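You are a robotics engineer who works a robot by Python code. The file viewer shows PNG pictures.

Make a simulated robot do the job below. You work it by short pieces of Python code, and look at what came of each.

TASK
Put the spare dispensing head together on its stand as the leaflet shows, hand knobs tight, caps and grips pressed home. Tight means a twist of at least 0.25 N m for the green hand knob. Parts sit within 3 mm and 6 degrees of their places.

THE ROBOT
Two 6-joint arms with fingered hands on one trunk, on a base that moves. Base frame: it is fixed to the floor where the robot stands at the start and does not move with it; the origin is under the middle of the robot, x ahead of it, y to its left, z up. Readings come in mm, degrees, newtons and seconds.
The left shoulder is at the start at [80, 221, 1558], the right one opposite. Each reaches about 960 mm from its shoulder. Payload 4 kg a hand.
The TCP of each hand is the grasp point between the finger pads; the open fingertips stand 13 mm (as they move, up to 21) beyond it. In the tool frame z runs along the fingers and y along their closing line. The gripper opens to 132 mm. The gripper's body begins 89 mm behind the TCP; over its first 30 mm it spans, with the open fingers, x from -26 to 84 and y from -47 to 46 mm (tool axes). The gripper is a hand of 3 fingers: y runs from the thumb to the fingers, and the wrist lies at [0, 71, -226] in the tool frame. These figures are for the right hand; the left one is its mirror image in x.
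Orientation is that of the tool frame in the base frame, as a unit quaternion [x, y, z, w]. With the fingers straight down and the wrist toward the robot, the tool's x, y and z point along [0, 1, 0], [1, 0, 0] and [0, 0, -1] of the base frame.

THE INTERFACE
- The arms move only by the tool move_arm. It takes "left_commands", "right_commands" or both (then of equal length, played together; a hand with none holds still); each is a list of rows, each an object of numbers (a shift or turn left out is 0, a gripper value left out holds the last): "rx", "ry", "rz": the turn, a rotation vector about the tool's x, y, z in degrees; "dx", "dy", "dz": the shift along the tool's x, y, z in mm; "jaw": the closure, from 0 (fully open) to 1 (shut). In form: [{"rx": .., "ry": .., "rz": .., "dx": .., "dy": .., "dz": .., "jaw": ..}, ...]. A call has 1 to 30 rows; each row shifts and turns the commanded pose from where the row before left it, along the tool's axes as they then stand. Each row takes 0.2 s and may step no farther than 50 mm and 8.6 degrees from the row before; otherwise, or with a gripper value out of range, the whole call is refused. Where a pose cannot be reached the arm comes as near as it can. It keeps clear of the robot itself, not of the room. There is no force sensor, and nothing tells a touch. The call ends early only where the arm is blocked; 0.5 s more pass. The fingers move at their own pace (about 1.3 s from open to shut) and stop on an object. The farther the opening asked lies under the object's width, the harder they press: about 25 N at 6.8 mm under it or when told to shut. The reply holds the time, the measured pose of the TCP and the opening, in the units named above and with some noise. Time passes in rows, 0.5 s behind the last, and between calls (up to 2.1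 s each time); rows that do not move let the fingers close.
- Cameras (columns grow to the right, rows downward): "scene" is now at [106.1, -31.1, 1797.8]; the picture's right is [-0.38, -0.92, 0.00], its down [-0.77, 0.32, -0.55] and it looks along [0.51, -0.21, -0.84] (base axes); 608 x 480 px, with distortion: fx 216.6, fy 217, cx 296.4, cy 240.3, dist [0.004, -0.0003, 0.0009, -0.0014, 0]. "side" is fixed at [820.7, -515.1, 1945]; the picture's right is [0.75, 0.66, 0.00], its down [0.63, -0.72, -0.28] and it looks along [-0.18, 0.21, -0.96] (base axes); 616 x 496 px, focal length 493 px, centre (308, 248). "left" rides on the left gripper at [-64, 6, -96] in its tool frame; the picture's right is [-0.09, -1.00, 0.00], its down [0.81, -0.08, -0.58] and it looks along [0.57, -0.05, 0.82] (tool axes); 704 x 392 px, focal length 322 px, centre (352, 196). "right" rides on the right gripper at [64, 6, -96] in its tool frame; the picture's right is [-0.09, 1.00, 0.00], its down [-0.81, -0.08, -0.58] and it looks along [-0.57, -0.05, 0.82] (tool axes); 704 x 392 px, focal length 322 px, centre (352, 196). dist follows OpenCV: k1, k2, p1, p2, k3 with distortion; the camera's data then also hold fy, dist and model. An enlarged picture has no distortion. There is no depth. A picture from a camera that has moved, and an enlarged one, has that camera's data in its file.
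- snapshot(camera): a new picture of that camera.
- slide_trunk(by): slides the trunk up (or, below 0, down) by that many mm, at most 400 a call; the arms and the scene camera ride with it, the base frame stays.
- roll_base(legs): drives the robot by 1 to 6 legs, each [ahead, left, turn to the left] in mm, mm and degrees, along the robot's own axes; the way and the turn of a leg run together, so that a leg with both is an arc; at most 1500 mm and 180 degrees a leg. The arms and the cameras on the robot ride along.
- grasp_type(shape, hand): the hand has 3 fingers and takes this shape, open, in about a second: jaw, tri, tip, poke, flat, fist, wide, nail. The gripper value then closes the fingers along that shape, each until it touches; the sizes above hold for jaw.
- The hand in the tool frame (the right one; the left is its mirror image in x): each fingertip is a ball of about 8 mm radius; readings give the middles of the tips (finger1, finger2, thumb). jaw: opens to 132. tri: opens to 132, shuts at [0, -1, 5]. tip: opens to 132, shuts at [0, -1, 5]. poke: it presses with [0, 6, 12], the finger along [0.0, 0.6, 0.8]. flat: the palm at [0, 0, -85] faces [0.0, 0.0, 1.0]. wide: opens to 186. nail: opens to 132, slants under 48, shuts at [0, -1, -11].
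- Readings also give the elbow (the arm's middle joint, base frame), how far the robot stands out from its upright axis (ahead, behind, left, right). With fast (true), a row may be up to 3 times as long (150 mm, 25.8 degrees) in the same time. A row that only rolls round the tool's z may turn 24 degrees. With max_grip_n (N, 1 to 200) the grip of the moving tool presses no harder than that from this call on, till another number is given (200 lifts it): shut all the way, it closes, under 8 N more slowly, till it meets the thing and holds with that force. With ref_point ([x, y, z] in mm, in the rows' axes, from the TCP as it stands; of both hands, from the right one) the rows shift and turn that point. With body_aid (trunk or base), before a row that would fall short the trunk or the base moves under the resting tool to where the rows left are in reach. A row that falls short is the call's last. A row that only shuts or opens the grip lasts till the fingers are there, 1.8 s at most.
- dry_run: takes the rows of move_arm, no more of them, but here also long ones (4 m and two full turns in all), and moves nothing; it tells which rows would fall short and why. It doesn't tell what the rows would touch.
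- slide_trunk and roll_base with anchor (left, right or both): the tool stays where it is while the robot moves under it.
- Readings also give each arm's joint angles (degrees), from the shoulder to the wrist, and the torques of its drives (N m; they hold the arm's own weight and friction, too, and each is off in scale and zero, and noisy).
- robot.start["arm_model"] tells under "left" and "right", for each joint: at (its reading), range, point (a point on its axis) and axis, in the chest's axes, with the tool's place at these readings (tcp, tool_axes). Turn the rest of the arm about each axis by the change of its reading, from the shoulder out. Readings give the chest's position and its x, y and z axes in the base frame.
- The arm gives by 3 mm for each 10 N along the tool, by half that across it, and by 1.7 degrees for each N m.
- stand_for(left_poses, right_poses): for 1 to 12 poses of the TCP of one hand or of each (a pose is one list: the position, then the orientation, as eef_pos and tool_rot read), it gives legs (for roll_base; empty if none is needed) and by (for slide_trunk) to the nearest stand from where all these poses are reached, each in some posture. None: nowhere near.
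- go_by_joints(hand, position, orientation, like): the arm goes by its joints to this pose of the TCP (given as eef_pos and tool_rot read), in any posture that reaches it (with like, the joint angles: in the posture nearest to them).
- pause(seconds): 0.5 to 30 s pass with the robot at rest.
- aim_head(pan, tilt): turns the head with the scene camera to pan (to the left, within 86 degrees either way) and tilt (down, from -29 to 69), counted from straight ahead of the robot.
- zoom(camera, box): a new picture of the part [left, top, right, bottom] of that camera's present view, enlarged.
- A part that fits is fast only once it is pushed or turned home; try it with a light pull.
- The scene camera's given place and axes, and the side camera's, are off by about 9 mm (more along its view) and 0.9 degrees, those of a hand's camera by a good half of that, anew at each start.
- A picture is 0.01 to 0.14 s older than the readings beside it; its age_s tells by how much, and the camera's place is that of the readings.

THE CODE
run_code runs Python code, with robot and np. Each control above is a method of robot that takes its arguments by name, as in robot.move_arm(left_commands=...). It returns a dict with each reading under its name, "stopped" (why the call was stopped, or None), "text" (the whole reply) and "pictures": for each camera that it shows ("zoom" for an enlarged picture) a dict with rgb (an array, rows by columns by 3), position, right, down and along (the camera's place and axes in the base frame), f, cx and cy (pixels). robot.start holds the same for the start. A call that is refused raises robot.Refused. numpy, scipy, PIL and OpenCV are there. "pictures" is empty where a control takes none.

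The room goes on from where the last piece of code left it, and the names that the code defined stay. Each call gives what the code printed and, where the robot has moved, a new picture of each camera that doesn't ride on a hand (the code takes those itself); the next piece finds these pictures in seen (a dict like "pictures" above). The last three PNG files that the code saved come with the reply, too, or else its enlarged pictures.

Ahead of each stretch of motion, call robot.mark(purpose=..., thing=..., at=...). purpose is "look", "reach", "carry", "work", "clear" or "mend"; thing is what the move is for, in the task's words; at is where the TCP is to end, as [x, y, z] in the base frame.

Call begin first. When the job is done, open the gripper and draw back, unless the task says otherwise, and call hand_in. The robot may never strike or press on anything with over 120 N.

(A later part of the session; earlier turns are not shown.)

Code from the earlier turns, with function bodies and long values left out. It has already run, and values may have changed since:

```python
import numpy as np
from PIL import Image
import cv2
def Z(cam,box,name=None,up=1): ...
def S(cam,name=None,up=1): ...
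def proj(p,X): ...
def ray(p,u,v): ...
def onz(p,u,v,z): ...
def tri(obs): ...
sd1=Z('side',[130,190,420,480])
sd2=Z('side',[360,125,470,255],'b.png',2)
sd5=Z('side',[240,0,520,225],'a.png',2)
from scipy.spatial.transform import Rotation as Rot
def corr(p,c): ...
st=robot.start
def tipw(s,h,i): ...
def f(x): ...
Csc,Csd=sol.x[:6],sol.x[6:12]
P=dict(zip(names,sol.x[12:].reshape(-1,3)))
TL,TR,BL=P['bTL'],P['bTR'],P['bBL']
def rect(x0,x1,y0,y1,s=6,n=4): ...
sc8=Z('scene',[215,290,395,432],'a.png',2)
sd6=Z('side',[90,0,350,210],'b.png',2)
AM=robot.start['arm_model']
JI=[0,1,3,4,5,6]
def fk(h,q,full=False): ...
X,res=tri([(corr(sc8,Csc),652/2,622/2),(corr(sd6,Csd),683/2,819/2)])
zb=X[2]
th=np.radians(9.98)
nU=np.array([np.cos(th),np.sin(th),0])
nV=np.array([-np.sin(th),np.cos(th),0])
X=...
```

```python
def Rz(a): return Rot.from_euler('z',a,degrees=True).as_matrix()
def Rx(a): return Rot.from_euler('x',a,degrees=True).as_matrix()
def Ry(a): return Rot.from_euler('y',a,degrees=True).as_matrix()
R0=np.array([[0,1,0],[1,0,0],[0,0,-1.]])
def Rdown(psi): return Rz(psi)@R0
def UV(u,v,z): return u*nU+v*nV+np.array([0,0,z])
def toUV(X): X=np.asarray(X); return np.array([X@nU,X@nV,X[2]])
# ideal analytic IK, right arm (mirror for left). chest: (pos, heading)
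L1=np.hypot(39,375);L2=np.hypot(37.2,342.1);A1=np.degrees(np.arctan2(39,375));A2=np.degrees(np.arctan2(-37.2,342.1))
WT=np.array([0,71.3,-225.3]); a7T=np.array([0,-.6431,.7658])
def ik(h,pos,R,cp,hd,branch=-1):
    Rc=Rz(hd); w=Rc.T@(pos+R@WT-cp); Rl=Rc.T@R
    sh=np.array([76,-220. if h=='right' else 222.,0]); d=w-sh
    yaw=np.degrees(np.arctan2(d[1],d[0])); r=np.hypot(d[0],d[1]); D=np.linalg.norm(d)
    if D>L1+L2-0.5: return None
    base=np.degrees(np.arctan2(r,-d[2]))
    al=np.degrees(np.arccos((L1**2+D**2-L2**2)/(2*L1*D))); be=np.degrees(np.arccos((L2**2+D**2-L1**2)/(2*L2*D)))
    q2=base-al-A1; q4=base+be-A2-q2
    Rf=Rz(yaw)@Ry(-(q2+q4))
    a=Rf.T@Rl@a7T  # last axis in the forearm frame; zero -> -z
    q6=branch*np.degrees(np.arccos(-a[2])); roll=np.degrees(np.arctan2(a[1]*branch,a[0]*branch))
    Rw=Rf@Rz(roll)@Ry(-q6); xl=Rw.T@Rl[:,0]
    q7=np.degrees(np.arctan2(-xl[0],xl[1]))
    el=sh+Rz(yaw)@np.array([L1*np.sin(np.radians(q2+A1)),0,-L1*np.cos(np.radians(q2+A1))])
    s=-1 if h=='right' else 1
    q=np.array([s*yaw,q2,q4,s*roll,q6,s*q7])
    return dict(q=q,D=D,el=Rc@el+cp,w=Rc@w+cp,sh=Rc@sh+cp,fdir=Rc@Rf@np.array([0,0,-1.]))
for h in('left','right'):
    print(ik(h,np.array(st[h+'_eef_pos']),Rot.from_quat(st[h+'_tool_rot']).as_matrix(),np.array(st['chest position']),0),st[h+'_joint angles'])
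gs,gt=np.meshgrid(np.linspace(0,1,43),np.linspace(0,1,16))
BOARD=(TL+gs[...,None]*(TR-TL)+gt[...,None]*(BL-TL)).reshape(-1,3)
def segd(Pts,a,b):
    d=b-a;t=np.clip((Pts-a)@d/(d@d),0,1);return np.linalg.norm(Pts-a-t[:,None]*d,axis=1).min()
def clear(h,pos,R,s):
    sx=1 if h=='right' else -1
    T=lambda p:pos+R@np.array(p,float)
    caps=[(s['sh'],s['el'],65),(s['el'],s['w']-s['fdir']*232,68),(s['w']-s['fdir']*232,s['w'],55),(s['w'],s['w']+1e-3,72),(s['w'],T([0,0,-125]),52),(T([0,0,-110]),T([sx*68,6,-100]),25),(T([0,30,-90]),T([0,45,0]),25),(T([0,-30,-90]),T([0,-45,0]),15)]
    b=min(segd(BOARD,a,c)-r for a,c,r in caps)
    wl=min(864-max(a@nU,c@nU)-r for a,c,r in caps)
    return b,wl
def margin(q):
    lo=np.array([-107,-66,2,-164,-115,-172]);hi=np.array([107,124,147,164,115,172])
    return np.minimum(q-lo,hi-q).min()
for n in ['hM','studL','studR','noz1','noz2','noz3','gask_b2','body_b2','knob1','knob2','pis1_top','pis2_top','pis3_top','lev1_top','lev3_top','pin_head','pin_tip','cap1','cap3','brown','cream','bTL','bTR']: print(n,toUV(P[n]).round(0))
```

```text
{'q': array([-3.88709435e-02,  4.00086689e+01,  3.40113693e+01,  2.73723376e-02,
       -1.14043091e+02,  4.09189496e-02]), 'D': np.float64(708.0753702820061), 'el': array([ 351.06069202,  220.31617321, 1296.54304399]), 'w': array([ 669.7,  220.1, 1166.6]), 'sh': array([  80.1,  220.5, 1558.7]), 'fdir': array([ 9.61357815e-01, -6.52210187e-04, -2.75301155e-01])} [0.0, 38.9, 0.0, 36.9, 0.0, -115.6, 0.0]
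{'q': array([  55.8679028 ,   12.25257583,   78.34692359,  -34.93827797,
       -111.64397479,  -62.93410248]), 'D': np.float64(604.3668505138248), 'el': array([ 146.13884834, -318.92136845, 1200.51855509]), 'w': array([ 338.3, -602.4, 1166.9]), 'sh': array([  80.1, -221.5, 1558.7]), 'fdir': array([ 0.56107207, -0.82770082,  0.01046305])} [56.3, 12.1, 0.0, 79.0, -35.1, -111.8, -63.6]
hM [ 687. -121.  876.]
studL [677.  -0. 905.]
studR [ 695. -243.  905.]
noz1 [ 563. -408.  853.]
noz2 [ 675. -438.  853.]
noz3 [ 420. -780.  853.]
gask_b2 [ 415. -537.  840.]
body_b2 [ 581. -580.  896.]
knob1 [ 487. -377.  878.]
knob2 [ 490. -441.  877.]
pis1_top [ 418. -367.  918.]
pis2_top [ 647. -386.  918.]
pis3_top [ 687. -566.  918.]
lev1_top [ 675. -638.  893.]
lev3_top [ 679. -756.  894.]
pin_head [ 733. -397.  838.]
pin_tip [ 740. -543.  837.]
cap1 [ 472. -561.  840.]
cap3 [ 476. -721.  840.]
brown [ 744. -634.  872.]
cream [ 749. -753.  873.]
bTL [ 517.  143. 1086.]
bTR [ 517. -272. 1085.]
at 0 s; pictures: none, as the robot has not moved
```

```python
def feas(h,X,cp,hd,step=10,tilt=None,bmin=12):
    ok=[]
    for ps in range(-180,180,step):
        R=Rdown(ps+9.98)
        s=ik(h,X,R,cp,hd)
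        if s is None or s['D']>712 or margin(s['q'])<2: continue
        b,w=clear(h,X,R,s)
        if b>bmin and w>10: ok.append(ps)
    out=[];
    for p in ok:
        if out and p-out[-1][1]==step: out[-1][1]=p
        else: out.append([p,p])
    return out
keys={'holeL':(684,-77,890),'holeM':(687,-121,880),'knobL':(677,0,930),'knobR':(695,-243,930),'gripL':(648,-80,1030),'noz3':(420,-780,850),'noz2':(675,-438,850),'gask':(415,-560,842),'body':(581,-580,890),'pis1':(418,-367,905),'lev3':(679,-756,875),'pin':(733,-397,838),'cream':(749,-753,862),'cap1':(472,-561,838)}
for ub,vb,hd,cz in [(50,-100,0,1420),(50,-150,0,1400),(50,-200,0,1380),(50,-200,0,1340),(50,-250,0,1350),(50,-50,0,1450)]:
    cp=UV(ub+4,vb,cz); print('---',ub,vb,hd,cz)
    for k,x in keys.items(): print('  ',k,feas('right',UV(*x),cp,hd+9.98),end=';')
    print('\n  L:',[ (k,feas('left',UV(*keys[k]),cp,hd+9.98)) for k in('knobL','knobR')])
```

```text
--- 50 -100 0 1420
   holeL [];   holeM [];   knobL [[110, 110]];   knobR [];   gripL [[-180, -170], [-140, -90], [120, 170]];   noz3 [[-180, -110], [0, 110], [130, 170]];   noz2 [[-180, -50], [30, 160]];   gask [[-180, -120], [40, 130], [150, 170]];   body [[-180, -110], [50, 140], [160, 170]];   pis1 [[-180, -110], [90, 160]];   lev3 [[120, 130], [150, 160]];   pin [[-180, -100], [140, 160]];   cream [];   cap1 [[-180, -110], [40, 130], [160, 170]];
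  L: [('knobL', []), ('knobR', [[-150, -140], [70, 70]])]
--- 50 -150 0 1400
   holeL [];   holeM [];   knobL [[130, 130]];   knobR [];   gripL [[-180, -170], [-140, -110], [130, 170]];   noz3 [[-180, -130], [20, 110], [140, 170]];   noz2 [[-170, -70], [60, 160]];   gask [[-180, -120], [50, 130], [160, 170]];   body [[-180, -110], [60, 140], [170, 170]];   pis1 [[-170, -100], [100, 170]];   lev3 [[-180, -150], [80, 130], [160, 170]];   pin [[-170, -80], [120, 170]];   cream [];   cap1 [[-180, -110], [50, 140], [160, 170]];
  L: [('knobL', []), ('knobR', [[-110, -110], [50, 50]])]
--- 50 -200 0 1380
   holeL [];   holeM [];   knobL [];   knobR [[-110, -70]];   gripL [[-180, -160], [-130, -120], [130, 170]];   noz3 [[-180, -140], [30, 120], [140, 170]];   noz2 [[-170, -70], [70, 170]];   gask [[-180, -120], [70, 140], [170, 170]];   body [[-180, -110], [70, 150], [170, 170]];   pis1 [[-180, -180], [-160, -100], [120, 170]];   lev3 [[-180, -120], [60, 140], [160, 170]];   pin [[-170, -70], [70, 170]];   cream [[-180, -170], [120, 140], [160, 170]];   cap1 [[-180, -110], [70, 140], [170, 170]];
  L: [('knobL', []), ('knobR', [])]
--- 50 -200 0 1340
   holeL [];   holeM [];   knobL [];   knobR [[-110, -80]];   gripL [[-180, -160], [130, 170]];   noz3 [[-180, -140], [40, 110], [140, 170]];   noz2 [[-170, -80], [80, 160]];   gask [[-180, -130], [70, 140], [170, 170]];   body [[-180, -120], [80, 150]];   pis1 [[-180, -180], [-160, -100], [120, 170]];   lev3 [[-180, -110], [40, 140], [160, 170]];   pin [[-160, -50], [50, 170]];   cream [[-180, -160], [100, 140], [160, 170]];   cap1 [[-180, -120], [70, 140], [170, 170]];
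  L: [('knobL', []), ('knobR', [])]
--- 50 -250 0 1350
   holeL [];   holeM [];   knobL [];   knobR [[-130, -60]];   gripL [[-180, -160], [-130, -130], [-50, -50], [130, 170]];   noz3 [[-180, -140], [50, 120], [150, 170]];   noz2 [[-160, -80], [80, 170]];   gask [[-180, -120], [80, 150]];   body [[-180, -110], [80, 150]];   pis1 [[-180, -170], [-150, -90], [130, 170]];   lev3 [[-180, -80], [30, 140], [170, 170]];   pin [[-160, -50], [70, 170]];   cream [[-180, -140], [90, 140], [170, 170]];   cap1 [[-180, -110], [80, 150]];
  L: [('knobL', []), ('knobR', [])]
--- 50 -50 0 1450
   holeL [];   holeM [];   knobL [[-50, -40], [90, 110]];   knobR [];   gripL [[-180, -170], [-140, -70], [110, 170]];   noz3 [[-180, -140], [20, 110], [130, 170]];   noz2 [[-180, -90], [50, 50], [100, 150], [170, 170]];   gask [[-180, -120], [30, 120], [150, 170]];   body [[-180, -90], [20, 130], [160, 170]];   pis1 [[-180, -110], [70, 150], [170, 170]];   lev3 [];   pin [[-180, -130], [160, 160]];   cream [];   cap1 [[-180, -100], [20, 130], [150, 170]];
  L: [('knobL', []), ('knobR', [[-180, -180], [110, 130], [160, 170]])]
at 0 s; pictures: none, as the robot has not moved
```

```python
def clear(h,pos,R,s):
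    sx=1 if h=='right' else -1
    T=lambda p:pos+R@np.array(p,float)
    f_=s['fdir'];w=s['w']
    caps=[(s['sh'],s['el'],68),(s['el'],w-f_*232,60),(w-f_*232,w,48),(w,w+1e-3,70),(w,T([0,0,-125]),52),(T([0,0,-110]),T([sx*68,6,-100]),25),(T([0,30,-90]),T([0,45,0]),25),(T([0,-30,-90]),T([0,-45,0]),15)]
    b=min(segd(BOARD,a,c)-r for a,c,r in caps)
    wl=min(864-max(a@nU,c@nU)-r for a,c,r in caps)
    return b,wl
def basepose(th,vs,cz,gap=22):
    c,s_=np.cos(np.radians(th)),np.sin(np.radians(th))
    ub=305-gap-(123*(c+s_)+110); vb=vs-(80*s_-220*c)
    return ub,vb,UV(ub+4*c,vb+4*s_,cz)
import time
t0=time.time()
for th_,vs,cz in [(30,-250,1480),(30,-330,1450),(45,-250,1500),(45,-300,1500),(45,-350,1470),(60,-300,1520),(60,-350,1490),(60,-400,1460)]:
    ub,vb,cp=basepose(th_,vs,cz); print('---',th_,vs,cz,round(ub),round(vb))
    for k,x in keys.items(): print('  ',k,feas('right',UV(*x),cp,th_+9.98),end=';')
    print()
print(time.time()-t0)
```

```text
--- 30 -250 1480 5 -99
   holeL [];   holeM [];   knobL [[-30, -30], [90, 110]];   knobR [];   gripL [[-180, -170], [-150, -80], [120, 170]];   noz3 [[-180, -160], [30, 100], [130, 170]];   noz2 [[-180, -60], [20, 40], [110, 150], [170, 170]];   gask [[-180, -120], [10, 120], [140, 170]];   body [[-180, -100], [20, 130], [150, 170]];   pis1 [[-180, -110], [60, 140], [160, 170]];   lev3 [];   pin [[-180, -110]];   cream [];   cap1 [[-180, -100], [10, 120], [140, 170]];
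--- 30 -330 1450 5 -179
   holeL [];   holeM [];   knobL [[-30, -10], [80, 120]];   knobR [];   gripL [[-180, -170], [-140, -70], [130, 170]];   noz3 [[-180, -120], [-10, 110], [130, 170]];   noz2 [[-180, -70], [40, 160]];   gask [[-180, -120], [30, 120], [150, 170]];   body [[-180, -110], [40, 140], [160, 170]];   pis1 [[-180, -100], [80, 160]];   lev3 [[-180, -170], [80, 130], [150, 170]];   pin [[-180, -70], [50, 60], [120, 160]];   cream [];   cap1 [[-180, -110], [30, 130], [150, 170]];
--- 45 -250 1500 -1 -151
   holeL [];   holeM [];   knobL [[-30, -30], [90, 120]];   knobR [];   gripL [[-180, -170], [-140, -70], [120, 170]];   noz3 [];   noz2 [[-180, -30], [-10, 40], [120, 150], [170, 170]];   gask [[0, 110], [130, 130]];   body [[-180, -100], [10, 130], [150, 170]];   pis1 [[-180, -110], [60, 140], [160, 170]];   lev3 [];   pin [[-180, -100]];   cream [];   cap1 [[-180, -160], [-140, -100], [0, 120], [140, 170]];
--- 45 -300 1500 -1 -201
   holeL [[-20, -10], [60, 70]];   holeM [];   knobL [[-50, -10], [80, 150]];   knobR [];   gripL [[-180, -170], [-140, -70], [120, 170]];   noz3 [[0, 60]];   noz2 [[-180, -40], [10, 150], [170, 170]];   gask [[10, 120], [140, 160]];   body [[-180, -100], [30, 130], [150, 170]];   pis1 [[-180, -100], [60, 150], [170, 170]];   lev3 [[120, 130], [150, 160]];   pin [[-180, -80], [60, 60], [140, 160]];   cream [];   cap1 [[-180, -100], [10, 120], [150, 170]];
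--- 45 -350 1470 -1 -251
   holeL [];   holeM [];   knobL [[-40, -10], [80, 130]];   knobR [[-110, -80]];   gripL [[-180, -160], [-130, -60], [130, 170]];   noz3 [[-10, 90]];   noz2 [[-180, -70], [50, 160]];   gask [[-180, -120], [30, 120], [140, 170]];   body [[-180, -110], [40, 140], [160, 170]];   pis1 [[-170, -90], [80, 170]];   lev3 [[-180, -150], [70, 130], [150, 170]];   pin [[-170, -50], [50, 60], [110, 160]];   cream [];   cap1 [[-180, -110], [30, 130], [150, 170]];
--- 60 -300 1520 5 -259
   holeL [[-20, -10], [60, 70]];   holeM [];   knobL [[-180, -180], [-90, -90], [-60, -10], [80, 170]];   knobR [[-120, -80]];   gripL [[-180, -170], [-140, -60], [120, 170]];   noz3 [];   noz2 [[-180, -30], [-10, 150], [170, 170]];   gask [[10, 80]];   body [[20, 130], [150, 170]];   pis1 [[-180, -100], [60, 150], [170, 170]];   lev3 [[110, 120]];   pin [[-180, -80], [50, 60], [140, 160]];   cream [];   cap1 [[0, 120]];
--- 60 -350 1490 5 -309
   holeL [[-10, -10]];   holeM [];   knobL [[-40, -10], [80, 140]];   knobR [[-120, -80]];   gripL [[-180, -160], [-130, -60], [130, 170]];   noz3 [];   noz2 [[-180, -60], [40, 160]];   gask [[20, 110]];   body [[-180, -110], [40, 130], [160, 170]];   pis1 [[-180, -90], [80, 170]];   lev3 [[60, 130], [150, 150]];   pin [[-170, -50], [50, 60], [110, 160]];   cream [[130, 130], [150, 160]];   cap1 [[20, 130]];
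--- 60 -400 1460 5 -359
   holeL [[-10, -10]];   holeM [];   knobL [[-40, -10], [100, 140]];   knobR [[-130, -60]];   gripL [[-180, -160], [-130, -100], [130, 170]];   noz3 [];   noz2 [[-170, -70], [60, 160]];   gask [[30, 130]];   body [[-180, -110], [50, 140], [160, 170]];   pis1 [[-180, -180], [-160, -80], [100, 170]];   lev3 [[-180, -170], [-100, -100], [20, 130], [150, 170]];   pin [[-170, -50], [50, 170]];   cream [[-180, -150], [80, 130], [160, 170]];   cap1 [[-180, -180], [40, 140], [160, 170]];
3.601534366607666
at 0 s; pictures: none, as the robot has not moved
```

```python
keys.update({'holeR':(690,-165,890),'pinR':(655,-330,957)})
for th_,vs in [(0,-300),(0,-400),(20,-330),(30,-400),(45,-400)]:
    print('=====',th_,vs,np.round(basepose(th_,vs,0)[:2]))
    for k,x in keys.items():
        print('  ',k,end=': ')
        for cz in (1350,1400,1450,1490,1520,1550,1585):
            ub,vb,cp=basepose(th_,vs,cz)
            r=feas('right',UV(*x),cp,th_+9.98)
            if r and sum(b-a for a,b in r)>=(0 if k.startswith('hole') else 100): print(cz,str(r).replace(' ',''),end=' ')
        print()
```

```text
50 [[-180,-180],[-160,-40],[50,170]] 1585 [[-180,-180],[-160,-60],[80,170]] 
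   gripL: 1450 [[-180,-170],[-140,-70],[120,170]] 1490 [[-180,-170],[-140,-60],[120,170]] 1520 [[-180,-170],[-140,-50],[110,170]] 1550 [[-180,-170],[-140,-50],[100,170]] 1585 [[-180,-170],[-140,-30],[90,170]] 
   noz3: 1350 [[-180,-140],[20,110],[130,170]] 1400 [[-180,-130],[10,110],[130,170]] 1450 [[-180,-110],[-10,110],[130,170]] 1490 [[-180,-100],[-20,110],[130,170]] 1520 [[-180,-130],[0,110],[130,170]] 1550 [[-180,-150],[30,110],[130,170]] 1585 [[-180,-180],[50,110],[130,170]] 
   noz2: 1350 [[-180,-90],[70,150]] 1400 [[-180,-80],[60,160]] 1450 [[-180,-60],[40,160]] 1490 [[-180,-50],[30,160]] 1520 [[-180,-80],[60,160]] 1550 [[-180,-100],[80,160]] 1585 [[-180,-130],[110,160]] 
   gask: 1350 [[-180,-140],[50,120],[150,170]] 1400 [[-180,-130],[40,130],[150,170]] 1450 [[-180,-120],[30,130],[150,170]] 1490 [[-180,-110],[20,130],[150,170]] 1520 [[-180,-100],[10,130],[150,170]] 1550 [[-180,-80],[-10,130],[150,170]] 1585 [[-180,130],[150,170]] 
   body: 1350 [[-180,-130],[60,130],[160,170]] 1400 [[-180,-120],[50,140],[160,170]] 1450 [[-180,-110],[40,140],[160,170]] 1490 [[-180,-90],[30,140],[160,170]] 1520 [[-180,-80],[20,140],[160,170]] 1550 [[-180,140],[160,170]] 1585 [[-180,-80],[20,140],[160,170]] 
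   pis1: 1400 [[-180,-110],[90,160]] 1450 [[-180,-100],[80,160]] 1490 [[-180,-90],[70,160]] 1520 [[-180,-80],[70,160]] 1550 [[-180,-80],[60,160]] 1585 [[-180,-60],[60,160]] 
   lev3: 1350 [[-180,-140],[60,130],[150,170]] 1400 [[-180,-150],[80,130],[150,170]] 
   pin: 1350 [[-170,-80],[140,160]] 1400 [[-170,-50],[130,160]] 1450 [[-180,-80],[120,160]] 1490 [[-180,-110],[90,160]] 1520 [[-180,-130],[110,160]] 
   cream: 
   cap1: 1350 [[-180,-130],[60,130],[160,170]] 1400 [[-180,-120],[50,130],[160,170]] 1450 [[-180,-110],[30,130],[150,170]] 1490 [[-180,-100],[20,130],[150,170]] 1520 [[-180,-80],[10,130],[150,170]] 1550 [[-180,130],[150,170]] 1585 [[-180,130],[150,170]] 
   holeR: 1490 [[-40,-30],[60,80]] 1520 [[-80,-50],[90,100]] 1550 [[-100,-70],[100,130]] 1585 [[-150,-90],[130,160]] 
   pinR: 1450 [[-170,-90],[140,170]] 1490 [[-170,-80],[80,170]] 1520 [[-170,-70],[70,170]] 1550 [[-170,-60],[60,170]] 1585 [[-170,-50],[50,170]] 
===== 30 -400 [   5. -249.]
   holeL: 1450 [[100,100]] 1490 [[-60,-60],[120,120]] 1520 [[-100,-70],[140,140]] 1550 [[-130,-90],[160,170]] 1585 [[-170,-160],[-140,-120]] 
   holeM: 1490 [[-50,-50],[110,110]] 1520 [[-80,-70],[120,130]] 1550 [[-110,-80],[140,150]] 1585 [[-180,-160],[-140,-110],[170,170]] 
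   knobL: 1490 [[-180,-150],[-130,-60],[140,170]] 
   knobR: 1490 [[-150,-50]] 1520 [[-180,-180],[-150,-30],[60,170]] 1550 [[-180,-170],[-150,-30],[60,170]] 1585 [[-180,-170],[-150,-50],[90,170]] 
   gripL: 1450 [[-180,-160],[-130,-60],[130,170]] 1490 [[-180,-160],[-130,-50],[120,170]] 1520 [[-180,-160],[-130,-40],[110,170]] 1550 [[-180,-160],[-130,-30],[100,170]] 1585 [[-180,-160],[-130,-20],[90,170]] 
   noz3: 1350 [[-180,-150],[30,110],[140,170]] 1400 [[-180,-140],[20,110],[130,170]] 1450 [[-180,-130],[10,110],[130,170]] 1490 [[-180,-110],[0,110],[130,170]] 1520 [[-180,-90],[-30,110],[130,170]] 1550 [[-180,110],[130,170]] 1585 [[-180,-110],[0,110],[130,170]] 
   noz2: 1350 [[-170,-90],[80,160]] 1400 [[-170,-80],[70,160]] 1450 [[-170,-60],[60,160]] 1490 [[-170,-30],[30,160]] 1520 [[-170,-40],[30,160]] 1550 [[-170,-70],[60,170]] 1585 [[-170,-100],[90,170]] 
   gask: 1350 [[-180,-130],[60,130],[160,170]] 1400 [[-180,-120],[50,130],[160,170]] 1450 [[-180,-110],[40,130],[160,170]] 1490 [[-180,-100],[30,130],[160,170]] 1520 [[-180,-90],[20,140],[160,170]] 1550 [[-180,-80],[10,170]] 1585 [[-180,170]] 
   body: 1350 [[-180,-130],[80,140],[170,170]] 1400 [[-180,-110],[70,140],[170,170]] 1450 [[-180,-100],[60,140],[170,170]] 1490 [[-180,-90],[50,140],[170,170]] 1520 [[-180,-80],[40,140],[170,170]] 1550 [[-180,-70],[20,140],[170,170]] 1585 [[-180,150],[170,170]] 
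   pis1: 1400 [[-180,-180],[-160,-90],[110,170]] 1450 [[-180,-180],[-160,-80],[100,170]] 1490 [[-180,-180],[-160,-80],[90,170]] 1520 [[-180,-180],[-160,-70],[80,170]] 1550 [[-180,-180],[-160,-60],[80,170]] 1585 [[-180,-180],[-160,-50],[60,170]] 
   lev3: 1350 [[-180,-100],[30,130],[160,170]] 1400 [[-180,-100],[30,130],[160,170]] 1450 [[-180,-130],[50,130],[160,170]] 1490 [[-180,-150],[70,130],[160,170]] 
   pin: 1350 [[-170,-70],[80,170]] 1400 [[-170,-60],[60,170]] 1450 [[-170,-50],[50,170]] 1490 [[-170,-80],[80,170]] 1520 [[-170,-100],[100,170]] 1550 [[-170,-120],[120,170]] 
   cream: 1350 [[-180,-130],[70,140],[160,170]] 
   cap1: 1350 [[-180,-130],[70,140],[160,170]] 1400 [[-180,-120],[60,140],[160,170]] 1450 [[-180,-100],[50,140],[160,170]] 1490 [[-180,-90],[30,140],[160,170]] 1520 [[-180,-80],[20,140],[160,170]] 1550 [[-180,-60],[10,140],[160,170]] 1585 [[-180,140],[160,170]] 
   holeR: 1490 [[-40,-30],[80,90]] 1520 [[-80,-50],[100,120]] 1550 [[-110,-70],[120,140]] 1585 [[-180,-170],[-150,-90],[140,170]] 
   pinR: 1450 [[-160,-80],[120,170]] 1490 [[-180,-180],[-160,-70],[90,170]] 1520 [[-180,-180],[-160,-70],[80,170]] 1550 [[-180,-180],[-160,-60],[70,170]] 1585 [[-180,-180],[-160,-40],[60,170]] 
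===== 45 -400 [  -1. -301.]
   holeL: 1450 [[-10,-10],[80,80]] 1490 [[-40,-40],[110,110]] 1520 [[-80,-50],[120,130]] 1550 [[-110,-70],[140,160]] 1585 [[-180,-160],[-140,-100],[160,170]] 
   holeM: 1490 [[-30,-30],[90,90]] 1520 [[-60,-50],[110,110]] 1550 [[-90,-60],[130,140]] 1585 [[-130,-90],[150,170]] 
   knobL: 1490 [[-180,-150],[-120,-50],[130,170]] 1520 [[-180,-150],[-130,-60],[140,170]] 
   knobR: 1490 [[-150,-50]] 1520 [[-170,-170],[-150,-40],[80,130]] 1550 [[-180,-170],[-150,-20],[60,170]] 1585 [[-180,-170],[-150,-20],[60,170]] 
   gripL: 1450 [[-180,-160],[-130,-90],[130,170]] 1490 [[-180,-160],[-130,-50],[120,170]] 1520 [[-180,-160],[-130,-50],[120,170]] 1550 [[-180,-160],[-130,-40],[110,170]] 1585 [[-180,-160],[-130,-30],[100,170]] 
   noz3: 1450 [[10,110]] 1490 [[0,110]] 1520 [[-20,110]] 1550 [[-50,110]] 1585 [[-30,110]] 
   noz2: 1350 [[-170,-90],[90,160]] 1400 [[-170,-80],[70,160]] 1450 [[-170,-70],[60,160]] 1490 [[-170,-50],[40,160]] 1520 [[-170,160]] 1550 [[-170,-40],[30,160]] 1585 [[-170,-80],[70,170]] 
   gask: 1350 [[-180,-140],[60,130],[150,170]] 1400 [[-180,-130],[50,130],[150,170]] 1450 [[-180,-120],[40,130],[150,170]] 1490 [[-180,-110],[30,130],[150,170]] 1520 [[-180,-90],[20,130],[150,170]] 1550 [[-180,-80],[0,130],[150,170]] 1585 [[-180,130],[150,170]] 
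   body: 1350 [[-180,-130],[80,140],[170,170]] 1400 [[-180,-120],[70,140],[170,170]] 1450 [[-180,-110],[60,140],[170,170]] 1490 [[-180,-100],[50,140],[170,170]] 1520 [[-180,-90],[40,140],[170,170]] 1550 [[-180,-80],[30,140],[170,170]] 1585 [[-180,-50],[0,140],[160,170]] 
   pis1: 1400 [[-180,-180],[-160,-90],[110,170]] 1450 [[-180,-180],[-160,-80],[100,170]] 1490 [[-180,-180],[-160,-70],[90,170]] 1520 [[-180,-180],[-160,-70],[90,170]] 1550 [[-180,-180],[-160,-60],[80,170]] 1585 [[-180,-180],[-160,-50],[60,170]] 
   lev3: 1350 [[-180,-110],[40,130],[160,170]] 1400 [[-180,-90],[10,130],[160,170]] 1450 [[-180,-110],[30,130],[150,170]] 1490 [[-180,-130],[50,130],[150,170]] 1520 [[-180,-150],[70,130],[150,170]] 
   pin: 1350 [[-170,-80],[80,170]] 1400 [[-170,-70],[70,170]] 1450 [[-170,-50],[50,170]] 1490 [[-170,-60],[60,170]] 1520 [[-170,-80],[80,170]] 1550 [[-170,-100],[100,170]] 
   cream: 1350 [[-180,-120],[70,130],[160,170]] 1400 [[-180,-130],[70,130],[160,170]] 
   cap1: 1350 [[-180,-130],[70,140],[160,170]] 1400 [[-180,-120],[60,140],[160,170]] 1450 [[-180,-110],[40,140],[160,170]] 1490 [[-180,-100],[30,140],[160,170]] 1520 [[-180,-90],[20,140],[160,170]] 1550 [[-180,-70],[10,140],[160,170]] 1585 [[-180,140],[160,170]] 
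   holeR: 1490 [[-20,-10],[60,70]] 1520 [[-70,-20],[80,100]] 1550 [[-100,-50],[100,130]] 1585 [[-140,-70],[120,170]] 
   pinR: 1450 [[-180,-180],[-160,-80],[130,170]] 1490 [[-180,-180],[-160,-80],[90,170]] 1520 [[-180,-180],[-160,-70],[90,170]] 1550 [[-180,-180],[-160,-60],[80,170]] 1585 [[-180,-180],[-160,-50],[70,170]]
at 0 s; pictures: none, as the robot has not moved
```

```python
for p,u,v in [(sd5,165,38),(sd5,420,165),(sd5,150,42),(sd5,112,30)]:
    print(toUV(onz(corr(p,Csd),u/2,v/2,0)).round(0))
ps=corr(robot.start['pictures']['side'],Csd)
for u,v in [(0,0),(0,250),(0,495),(200,0),(100,495)]: print('floor',toUV(onz(ps,u,v,0)).round(0))
def info(h,x,psi,cp,hd,R=None):
    X=UV(*x); R=Rdown(psi+9.98) if R is None else R
    s=ik(h,X,R,cp,hd)
    if s is None: return 'unreach'
    b,w=clear(h,X,R,s)
    return f"D{s['D']:.0f} q{np.round(s['q']).astype(int).tolist()} board{b:.0f} wall{w:.0f}"
TH=40
for cz in (1505,1535):
    ub,vb,cp=basepose(TH,-250,cz,27); print(cz,ub,vb)
    for n,x,psi in [('holeL',(684,-77,890),-40),('holeM',(687,-121,890),-40),('holeR',(690,-165,890),-40),('holeRup',(690,-165,950),-40),('gask',(689,-143,878),4),('gaskup',(689,-143,915),4),('gaskpick',(416,-560,842),3),('body',(687,-121,942),-86),('body',(687,-121,942),94),('bodypick',(581,-580,890),-87),('bodypick',(581,-580,890),93),('noz1',(563,-408,850),-90),('noz1',(563,-408,850),60),('noz2',(675,-438,850),-70),('noz2',(675,-438,850),60),('noz3',(420,-780,850),40),('noz3',(420,-780,850),-160),('pis1',(418,-367,905),-110),('pis3',(687,-566,905),-100),('knob',(487,-377,872),-120)]:
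        print('  ',n,psi,info('right',x,psi,cp,TH+9.98))
```

```text
[-323.  767.    0.]
[ -5. 769.   0.]
[-334.  754.    0.]
[-378.  746.    0.]
floor [-1486.   119.    -0.]
floor [-651. -832.    0.]
floor [  -42. -1524.     0.]
floor [-667.  617.    0.]
floor [  262. -1339.    -0.]
1505 -5.2863424950786 -132.89323128874798
   holeL -40 D679 q[27, 30, 52, 32, -106, 55] board3 wall55
   holeM -40 D674 q[31, 29, 54, 31, -109, 52] board-0 wall52
   holeR -40 D673 q[36, 29, 54, 29, -111, 48] board-1 wall49
   holeRup -40 D640 q[36, 27, 67, 31, -121, 54] board14 wall49
   gask 4 D700 q[29, 36, 40, 5, -115, 8] board19 wall34
   gaskup 4 D680 q[29, 33, 51, 6, -124, 9] board20 wall34
   gaskpick 3 D608 q[87, 7, 77, -31, -110, -54] board143 wall307
   body -86 D602 q[33, 18, 79, 40, -94, 97] board11 wall84
   body 94 D624 q[18, 23, 72, -39, -106, -79] board17 wall112
   bodypick -87 D680 q[86, 31, 51, 27, -112, 44] board176 wall190
   bodypick 93 D603 q[74, 12, 79, -34, -68, -121] board105 wall217
   noz1 -90 D609 q[72, 8, 77, 35, -106, 62] board98 wall208
   noz1 60 D596 q[53, 5, 81, -38, -98, -75] board5 wall195
   noz2 -70 D708 q[67, 36, 34, 27, -101, 41] board91 wall95
   noz2 60 D681 q[54, 27, 51, -38, -90, -69] board10 wall83
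   noz3 40 D704 q[100, 35, 37, -42, -70, -85] board237 wall319
   noz3 -160 D718 q[114, 43, 22, 42, -73, 70] board319 wall387
   pis1 -110 D461 q[83, -17, 113, 39, -109, 75] board43 wall359
   pis3 -100 D719 q[79, 49, 20, 34, -91, 55] board200 wall86
   knob -120 D516 q[77, -10, 101, 40, -95, 86] board56 wall296
1535 -5.2863424950786 -132.89323128874798
   holeL -40 D697 q[27, 33, 42, 32, -100, 52] board30 wall55
   holeM -40 D692 q[31, 31, 45, 30, -103, 48] board26 wall52
   holeR -40 D691 q[36, 31, 46, 28, -105, 45] board25 wall49
   holeRup -40 D656 q[36, 27, 61, 30, -116, 51] board35 wall49
   gask 4 D718 q[29, 42, 23, 5, -105, 7] board62 wall34
   gaskup 4 D696 q[29, 35, 42, 5, -117, 8] board47 wall34
   gaskpick 3 D630 q[87, 8, 71, -30, -105, -51] board152 wall307
   body -86 D619 q[33, 18, 74, 40, -90, 93] board27 wall84
   body 94 D640 q[18, 23, 67, -39, -102, -76] board34 wall112
   bodypick -87 D698 q[86, 33, 41, 26, -105, 41] board191 wall190
   bodypick 93 D622 q[74, 13, 73, -35, -64, -118] board113 wall217
   noz1 -90 D631 q[72, 10, 70, 34, -102, 58] board102 wall208
   noz1 60 D618 q[53, 6, 74, -38, -93, -71] board5 wall195
   noz2 -70 unreach
   noz2 60 D700 q[54, 30, 40, -38, -84, -65] board30 wall83
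   noz3 40 unreach
   noz3 -160 unreach
   pis1 -110 D486 q[83, -17, 108, 38, -105, 72] board43 wall359
   pis3 -100 unreach
   knob -120 D540 q[77, -9, 95, 40, -91, 82] board56 wall296
at 0 s; pictures: none, as the robot has not moved
```

```python
from scipy.spatial.transform import Slerp
from scipy.interpolate import CubicSpline
LAST=dict(robot.start)
def upd(r):
    global LAST
    LAST.update({k:v for k,v in r.items() if k not in('pictures','text')})
    if r.get('stopped'): print('STOPPED:',r['stopped']); print(r['text'][:900])
    return r
def meas(h='right'):
    return np.array(LAST[h+'_eef_pos'],float),Rot.from_quat(LAST[h+'_tool_rot']).as_matrix()
def chest():
    ax=np.array(LAST['chest axes']); return np.array(LAST['chest position'],float),np.degrees(np.arctan2(ax[0][1],ax[0][0]))
def dense(wps,rnd=60):
    # wps: list of (pos,R); straight legs with rounded corners
    Ps=[np.array(w[0],float) for w in wps]; Rs=Rot.from_matrix([w[1] for w in wps]); n=len(wps)
    L=np.array([max(np.linalg.norm(Ps[i+1]-Ps[i]),np.degrees((Rs[i].inv()*Rs[i+1]).magnitude())*2,1e-3) for i in range(n-1)])
    s=np.r_[0,np.cumsum(L)]; sl=Slerp(s,Rs)
    lin=lambda t:(np.array([np.interp(t,s,[p[k] for p in Ps]) for k in range(3)]),sl(min(max(t,0),s[-1])))
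    out=[]
    for t in np.linspace(0,s[-1],400):
        p,R=lin(t)
        for i in range(1,n-1):
            r=min(rnd,L[i-1]*.5,L[i]*.5)
            if abs(t-s[i])<r:
                u=(t-s[i]+r)/(2*r); pa,Ra=lin(s[i]-r); pb,Rb=lin(s[i]+r)
                p=(1-u)**2*pa+2*u*(1-u)*Ps[i]+u*u*pb
                R=Rs[i]*Rot.from_rotvec((1-u)**2*(Rs[i].inv()*Ra).as_rotvec()+u*u*(Rs[i].inv()*Rb).as_rotvec())
        out.append((p,R))
    return out
def plan(wps,v=38,w=7.5,n=None,rnd=60,ramp=2.5):
    D=dense(wps,rnd); Pp=np.array([d[0] for d in D]); Rr=Rot.concatenate([d[1] for d in D])
    c=np.maximum(np.linalg.norm(np.diff(Pp,axis=0),axis=1)/v,np.degrees((Rr[:-1].inv()*Rr[1:]).magnitude())/w)+1e-9
    c=np.r_[0,np.cumsum(c)]; T=c[-1]
    if n is None: n=int(np.ceil(T+min(ramp-0.5,T)))
    n=max(n,1); k=np.arange(n)+.5; sp=np.minimum(1,np.minimum(k,n-k)/ramp); ts=np.cumsum(sp)/sp.sum()*T
    sl=Slerp(c,Rr); ts=np.clip(ts,0,T)
    return [(np.array([np.interp(t,c,Pp[:,j]) for j in range(3)]),sl(t).as_matrix()) for t in ts]
def torows(p0,R0_,poses,jaw=None):
    rows=[];p,R=p0,R0_
    for i,(q,Q) in enumerate(poses):
        d=R.T@(q-p); rv=np.degrees(Rot.from_matrix(R.T@Q).as_rotvec())
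        row=dict(dx=float(d[0]),dy=float(d[1]),dz=float(d[2]),rx=float(rv[0]),ry=float(rv[1]),rz=float(rv[2]))
        if jaw is not None:
            j=jaw[i] if hasattr(jaw,'__len__') else jaw
            if j is not None: row['jaw']=float(j)
        rows.append(row);p,R=q,Q
    return rows
def check(h,poses,cp=None,hd=None,verbose=False):
    if cp is None: cp,hd=chest()
    worst=dict(D=0,m=999,b=999,w=999,dq=0,q6=0); qp=None
    for p,R in poses:
        s=ik(h,p,R,cp,hd)
        if s is None: worst['D']=999; continue
        b,w=clear(h,p,R,s)
        if verbose: print(toUV(p).round(0),round(s['D']),s['q'].round(0),round(b),round(w))
        worst=dict(D=max(worst['D'],s['D']),m=min(worst['m'],margin(s['q'])),b=min(worst['b'],b),w=min(worst['w'],w),dq=max(worst['dq'],0 if qp is None else np.abs(s['q']-qp).max()),q6=min(worst['q6'],s['q'][4])); qp=s['q']
    return {k:round(float(v)) for k,v in worst.items()}
pl,Rl=meas('left'); pr,Rr=meas('right')
wl=[(pl,Rl),(np.array([590,400,1000.]),Ry(-20)@Rdown(0)),(np.array([400,420,1020.]),Rz(15)@Ry(-45)@Rdown(0))]
wr=[(pr,Rr),(np.array([250,-610,985.]),Rdown(60)),(np.array([250,-600,1000.]),Rdown(30))]
for ps in (-120,20,30): 
    PR=plan([(pr,Rr),(np.array([242,-591,1000.]),Rdown(ps))]); print(ps,len(PR),check('right',PR))
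PL=plan(wl,n=18,rnd=40); print(check('left',PL,verbose=True))
a=S('right');b=S('right');print(a['position'],b['position'],a['along'],b['along'])
r=robot.snapshot(camera='right'); print(r.keys())
```

```text
-120 19 {'D': 610, 'm': -20, 'b': 349, 'w': 566, 'dq': 9, 'q6': -135}
20 5 {'D': 599, 'm': 3, 'b': 348, 'w': 567, 'dq': 10, 'q6': -112}
30 7 {'D': 601, 'm': 4, 'b': 348, 'w': 566, 'dq': 7, 'q6': -111}
[628. 118. 943.] 705 [   0.   39.   36.   -0. -115.   -0.] 60 98
[630. 131. 947.] 696 [   2.   36.   42.   -1. -117.   -2.] 58 102
[633. 153. 955.] 683 [   4.   33.   50.   -3. -118.   -5.] 55 109
[636. 176. 962.] 670 [   6.   30.   56.   -4. -119.   -7.] 57 116
[638. 198. 969.] 658 [   9.   28.   60.   -5. -119.  -10.] 65 123
[641. 220. 977.] 648 [  11.   27.   64.   -6. -119.  -13.] 74 130
[644. 243. 984.] 638 [  14.   26.   68.   -7. -118.  -16.] 78 137
[646. 265. 991.] 629 [  17.   24.   71.   -7. -117.  -19.] 86 146
[639. 286. 998.] 610 [  19.   21.   77.   -7. -116.  -21.] 90 159
[ 621.  300. 1003.] 583 [  22.   17.   84.   -6. -116.  -21.] 86 178
[ 598.  307. 1006.] 555 [  23.   11.   92.   -5. -115.  -21.] 80 201
[ 575.  313. 1008.] 529 [  25.    6.   98.   -4. -113.  -20.] 80 225
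[ 553.  320. 1011.] 504 [  27.    2.  104.   -3. -111.  -20.] 85 249
[ 530.  326. 1013.] 481 [  30.   -3.  109.   -2. -109.  -20.] 96 273
[ 507.  333. 1016.] 460 [  32.   -8.  113.   -1. -105.  -21.] 109 297
[ 485.  339. 1018.] 442 [  36.  -13.  117.    1. -102.  -22.] 123 321
[ 471.  343. 1020.] 432 [ 38. -15. 119.   2. -99. -23.] 133 336
[ 467.  344. 1020.] 429 [ 39. -16. 119.   2. -99. -23.] 137 341
{'D': 705, 'm': -4, 'b': 55, 'w': 98, 'dq': 8, 'q6': -119}
[ 272.5 -539.4 1037.9] [ 272.5 -539.4 1037.9] [-0.0549 -0.5713 -0.8189] [-0.0549 -0.5713 -0.8189]
dict_keys(['stopped', 'text', 'taken', 'pictures'])
at 0 s; pictures: none, as the robot has not moved
```

```python
ub,vb,cpN=basepose(TH,-250,1558,27)
for n,x,pss in [('holeL',(684,-77,890),(60,80,94)),('holeM',(687,-121,890),(60,80,94)),('holeR',(690,-165,890),(60,80,94)),('holeRup',(690,-165,960),(60,80,94)),('noz1',(563,-408,850),(20,35,50)),('noz1up',(563,-408,950),(20,35,50)),('noz2',(675,-438,850),(50,60,75)),('noz3',(420,-780,850),(70,90))]:
    for psi in pss: print('  ',n,psi,info('right',x,psi,cpN,TH+9.98))
wl=[(pl,Rl),(np.array([610,380,985.]),Ry(-22)@Rdown(0)),(np.array([420,420,1010.]),Rz(15)@Ry(-45)@Rdown(0))]
PL=plan(wl,n=14,rnd=50); print(check('left',PL))
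PR=plan([(pr,Rr),(np.array([215,-615,985.]),Rdown(5))],n=14); print(check('right',PR))
print(robot.dry_run(left_commands=torows(pl,Rl,PL),right_commands=torows(pr,Rr,PR))['text'])
```

```text
holeL 60 unreach
   holeL 80 D710 q[14, 36, 32, -31, -94, -49] board52 wall98
   holeL 94 D698 q[13, 31, 41, -36, -90, -61] board35 wall115
   holeM 60 D713 q[20, 37, 29, -25, -99, -37] board61 wall71
   holeM 80 D698 q[18, 31, 41, -33, -95, -54] board40 wall95
   holeM 94 D686 q[18, 27, 48, -38, -90, -66] board27 wall112
   holeR 60 D705 q[24, 33, 37, -27, -100, -42] board49 wall68
   holeR 80 D689 q[23, 28, 46, -35, -94, -59] board33 wall92
   holeR 94 D677 q[22, 24, 53, -39, -88, -71] board22 wall109
   holeRup 60 D663 q[24, 28, 59, -30, -114, -50] board56 wall68
   holeRup 80 D647 q[23, 24, 65, -37, -106, -68] board51 wall92
   holeRup 94 D633 q[22, 21, 69, -39, -99, -80] board51 wall109
   noz1 20 D662 q[57, 15, 59, -24, -106, -37] board31 wall164
   noz1 35 D653 q[55, 13, 62, -30, -101, -49] board20 wall173
   noz1 50 D643 q[54, 10, 66, -35, -95, -61] board11 wall185
   noz1up 20 D593 q[57, 11, 82, -28, -123, -46] board57 wall164
   noz1up 35 D583 q[55, 9, 84, -34, -117, -60] board56 wall173
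   noz1up 50 D571 q[54, 6, 87, -38, -109, -72] board52 wall185
   noz2 50 unreach
   noz2 60 D716 q[54, 35, 26, -39, -78, -59] board56 wall83
   noz2 75 D702 q[54, 28, 38, -42, -73, -73] board38 wall101
   noz3 70 D713 q[102, 33, 29, -45, -43, -103] board262 wall350
   noz3 90 D702 q[104, 28, 39, -31, -33, -133] board256 wall374
{'D': 704, 'm': -2, 'b': 58, 'w': 98, 'dq': 9, 'q6': -117}
{'D': 604, 'm': 3, 'b': 349, 'w': 566, 'dq': 1, 'q6': -112}
left hand would fall short: row 2, 3, 4 (row 2: joint 5 at its end (1 is at the shoulder); short by 19.0 mm and 2.0 degrees; another posture of the arm reaches the last pose; with body_aid the robot looks for a place from which the rows are in reach)
left fingertips at the last pose, as now bent (base frame): [[476.0, 423.0, 1061.0], [470.0, 446.0, 1061.0], [371.0, 407.0, 956.0]]
right fingertips at the last pose, as now bent (base frame): [[286.0, -597.0, 980.0], [288.0, -621.0, 980.0], [139.0, -622.0, 981.0]]
at 0 s; pictures: scene, side
```

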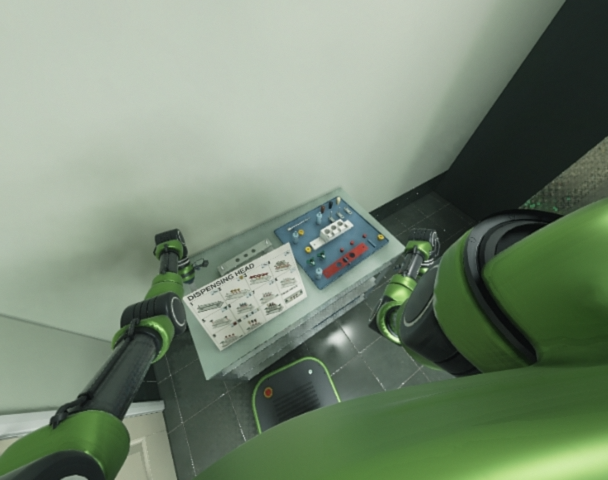

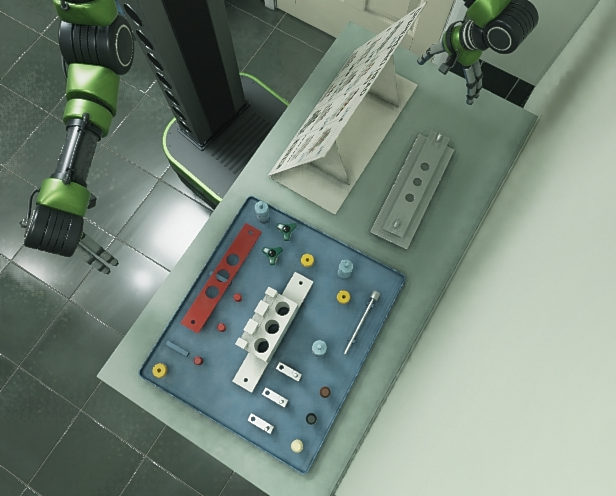

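```python
wl=[(pl,Rl),(np.array([635,310,950.]),Ry(-12)@Rdown(0)),(np.array([600,410,975.]),Rz(8)@Ry(-28)@Rdown(0)),(np.array([430,420,1000.]),Rz(15)@Ry(-45)@Rdown(0))]
PL=plan(wl,n=14,rnd=50); print(check('left',PL))
PR=plan([(pr,Rr),(np.array([215,-615,985.]),Rdown(5))],n=14)
t=robot.dry_run(left_commands=torows(pl,Rl,PL),right_commands=torows(pr,Rr,PR))['text'];print(t)
if 'short' not in t or 'no row' in t.lower():
    robot.mark(purpose='reach',thing='yellow nozzle',at=[625,-305,850])
    r=upd(robot.move_arm(left_commands=torows(pl,Rl,PL),right_commands=torows(pr,Rr,PR)));print(r['text'])
```

```text
{'D': 707, 'm': 1, 'b': 62, 'w': 94, 'dq': 9, 'q6': -114}
every row is in reach
left fingertips at the last pose, as now bent (base frame): [[487.0, 424.0, 1051.0], [481.0, 447.0, 1051.0], [381.0, 408.0, 946.0]]
right fingertips at the last pose, as now bent (base frame): [[286.0, -597.0, 980.0], [288.0, -621.0, 980.0], [139.0, -622.0, 981.0]]
time: 4.1
left_eef_pos: [429.0, 421.9, 1001.4]
left_tool_rot: [0.562, 0.733, 0.305, 0.233]
left_width: 131.7
left_shape: jaw
left_fingertips: [[-11.8, 73.2, 4.5], [11.4, 73.5, 4.8], [0.8, -74.8, 4.2]]
left_joint angles: [35.6, -12.7, 0.0, 113.6, 1.9, -96.0, -20.3]
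left_joint torques: [1.69, 9.58, 0.75, 8.71, 0.18, 0.45, -0.03]
left_elbow: [42.6, 193.5, 1182.3]
right_eef_pos: [212.2, -614.7, 984.0]
right_tool_rot: [0.675, 0.738, 0.001, -0.003]
right_width: 131.6
right_shape: jaw
right_fingertips: [[11.6, 74.5, 5.7], [-11.7, 74.2, 4.9], [-0.6, -75.2, 3.4]]
right_joint angles: [62.4, 8.7, 0.0, 90.7, -39.7, -111.8, -78.6]
right_joint torques: [0.75, 14.61, -0.15, 9.87, -0.47, -0.06, -0.05]
right_elbow: [121.3, -306.2, 1192.5]
left joints allow a turn about the tool's z of: [110.0, -190.0]
right joints allow a turn about the tool's z of: [0.0, -90.0]
trunk travel left (down, up): [-811.0, 29.0]
robot x, y, heading: [-1.6, 1.4, 0.0]
stands out: [499.0, 290.0, 458.0, 662.0]
chest position: [3.1, -1.5, 1558.1]
chest axes: [[1.0, 0.0, -0.0011], [0.0, 1.0, 0.0006], [0.0011, -0.0006, 1.0]]
head pan, tilt: [-22.4, 56.7]
at 4 s; pictures: scene, side
```

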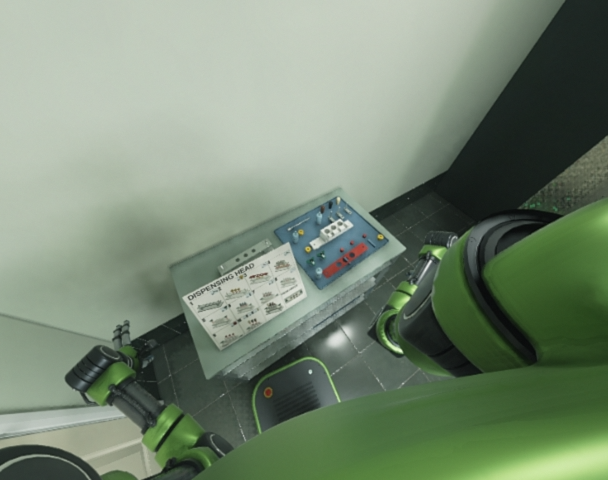

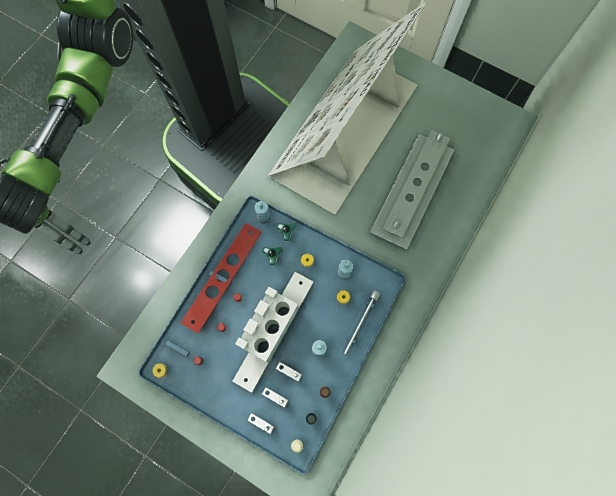

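```python
def leg_to(Xw,hd_new):
    x,y,h=LAST['robot x, y, heading']; d=Rz(-h)[:2,:2]@(np.array(Xw[:2])-[x,y]); t=np.radians(hd_new-h)
    M=np.eye(2) if abs(t)<1e-6 else np.array([[np.sin(t),-(1-np.cos(t))],[1-np.cos(t),np.sin(t)]])/t
    a=np.linalg.solve(M,d); return [float(a[0]),float(a[1]),float(hd_new-h)]
lg=leg_to(UV(-6,-135,0),49.98);print(lg)
r=upd(robot.roll_base(legs=[lg]));print(r['text'])
x,y,h=LAST['robot x, y, heading'];print(toUV([x,y,0]),toUV(meas()[0]))
r=upd(robot.aim_head(pan=-52,tilt=55))
h0=S('right','a.png',2)
```

```text
[-41.193546539789814, -135.02535475521628, 49.98]
time: 7.0
left_eef_pos: [-44.9, 460.9, 1000.9]
left_tool_rot: [0.186, 0.905, 0.376, 0.077]
left_width: 131.7
left_shape: jaw
left_fingertips: [[-11.8, 73.2, 4.5], [11.4, 73.5, 4.8], [0.8, -74.8, 4.2]]
left_joint angles: [35.7, -12.8, 0.0, 113.7, 1.9, -96.0, -20.4]
left_joint torques: [1.23, 9.51, 0.85, 8.97, 0.15, 0.36, 0.0]
left_elbow: [-105.9, 18.0, 1183.2]
right_eef_pos: [634.6, -349.3, 985.0]
right_tool_rot: [0.287, 0.958, -0.001, -0.004]
right_width: 131.6
right_shape: jaw
right_fingertips: [[11.6, 74.5, 5.7], [-11.7, 74.2, 4.9], [-0.6, -75.2, 3.4]]
right_joint angles: [62.4, 8.7, 0.0, 90.7, -39.7, -111.8, -78.7]
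right_joint torques: [0.48, 14.74, -0.1, 9.8, -0.39, 0.02, -0.02]
right_elbow: [337.4, -228.9, 1192.4]
trunk travel left (down, up): [-811.0, 29.0]
robot x, y, heading: [18.4, -137.6, 51.8]
stands out: [499.0, 290.0, 458.0, 661.0]
chest position: [23.0, -135.7, 1558.2]
chest axes: [[0.6191, 0.7853, -0.0013], [-0.7853, 0.6191, 0.0003], [0.001, 0.0008, 1.0]]
head pan, tilt: [-22.4, 56.7]
[  -5.72510918 -138.70668017    0.        ] [ 564.46219961 -453.99347486  985.        ]
at 8 s; pictures: scene, side, a.png
```

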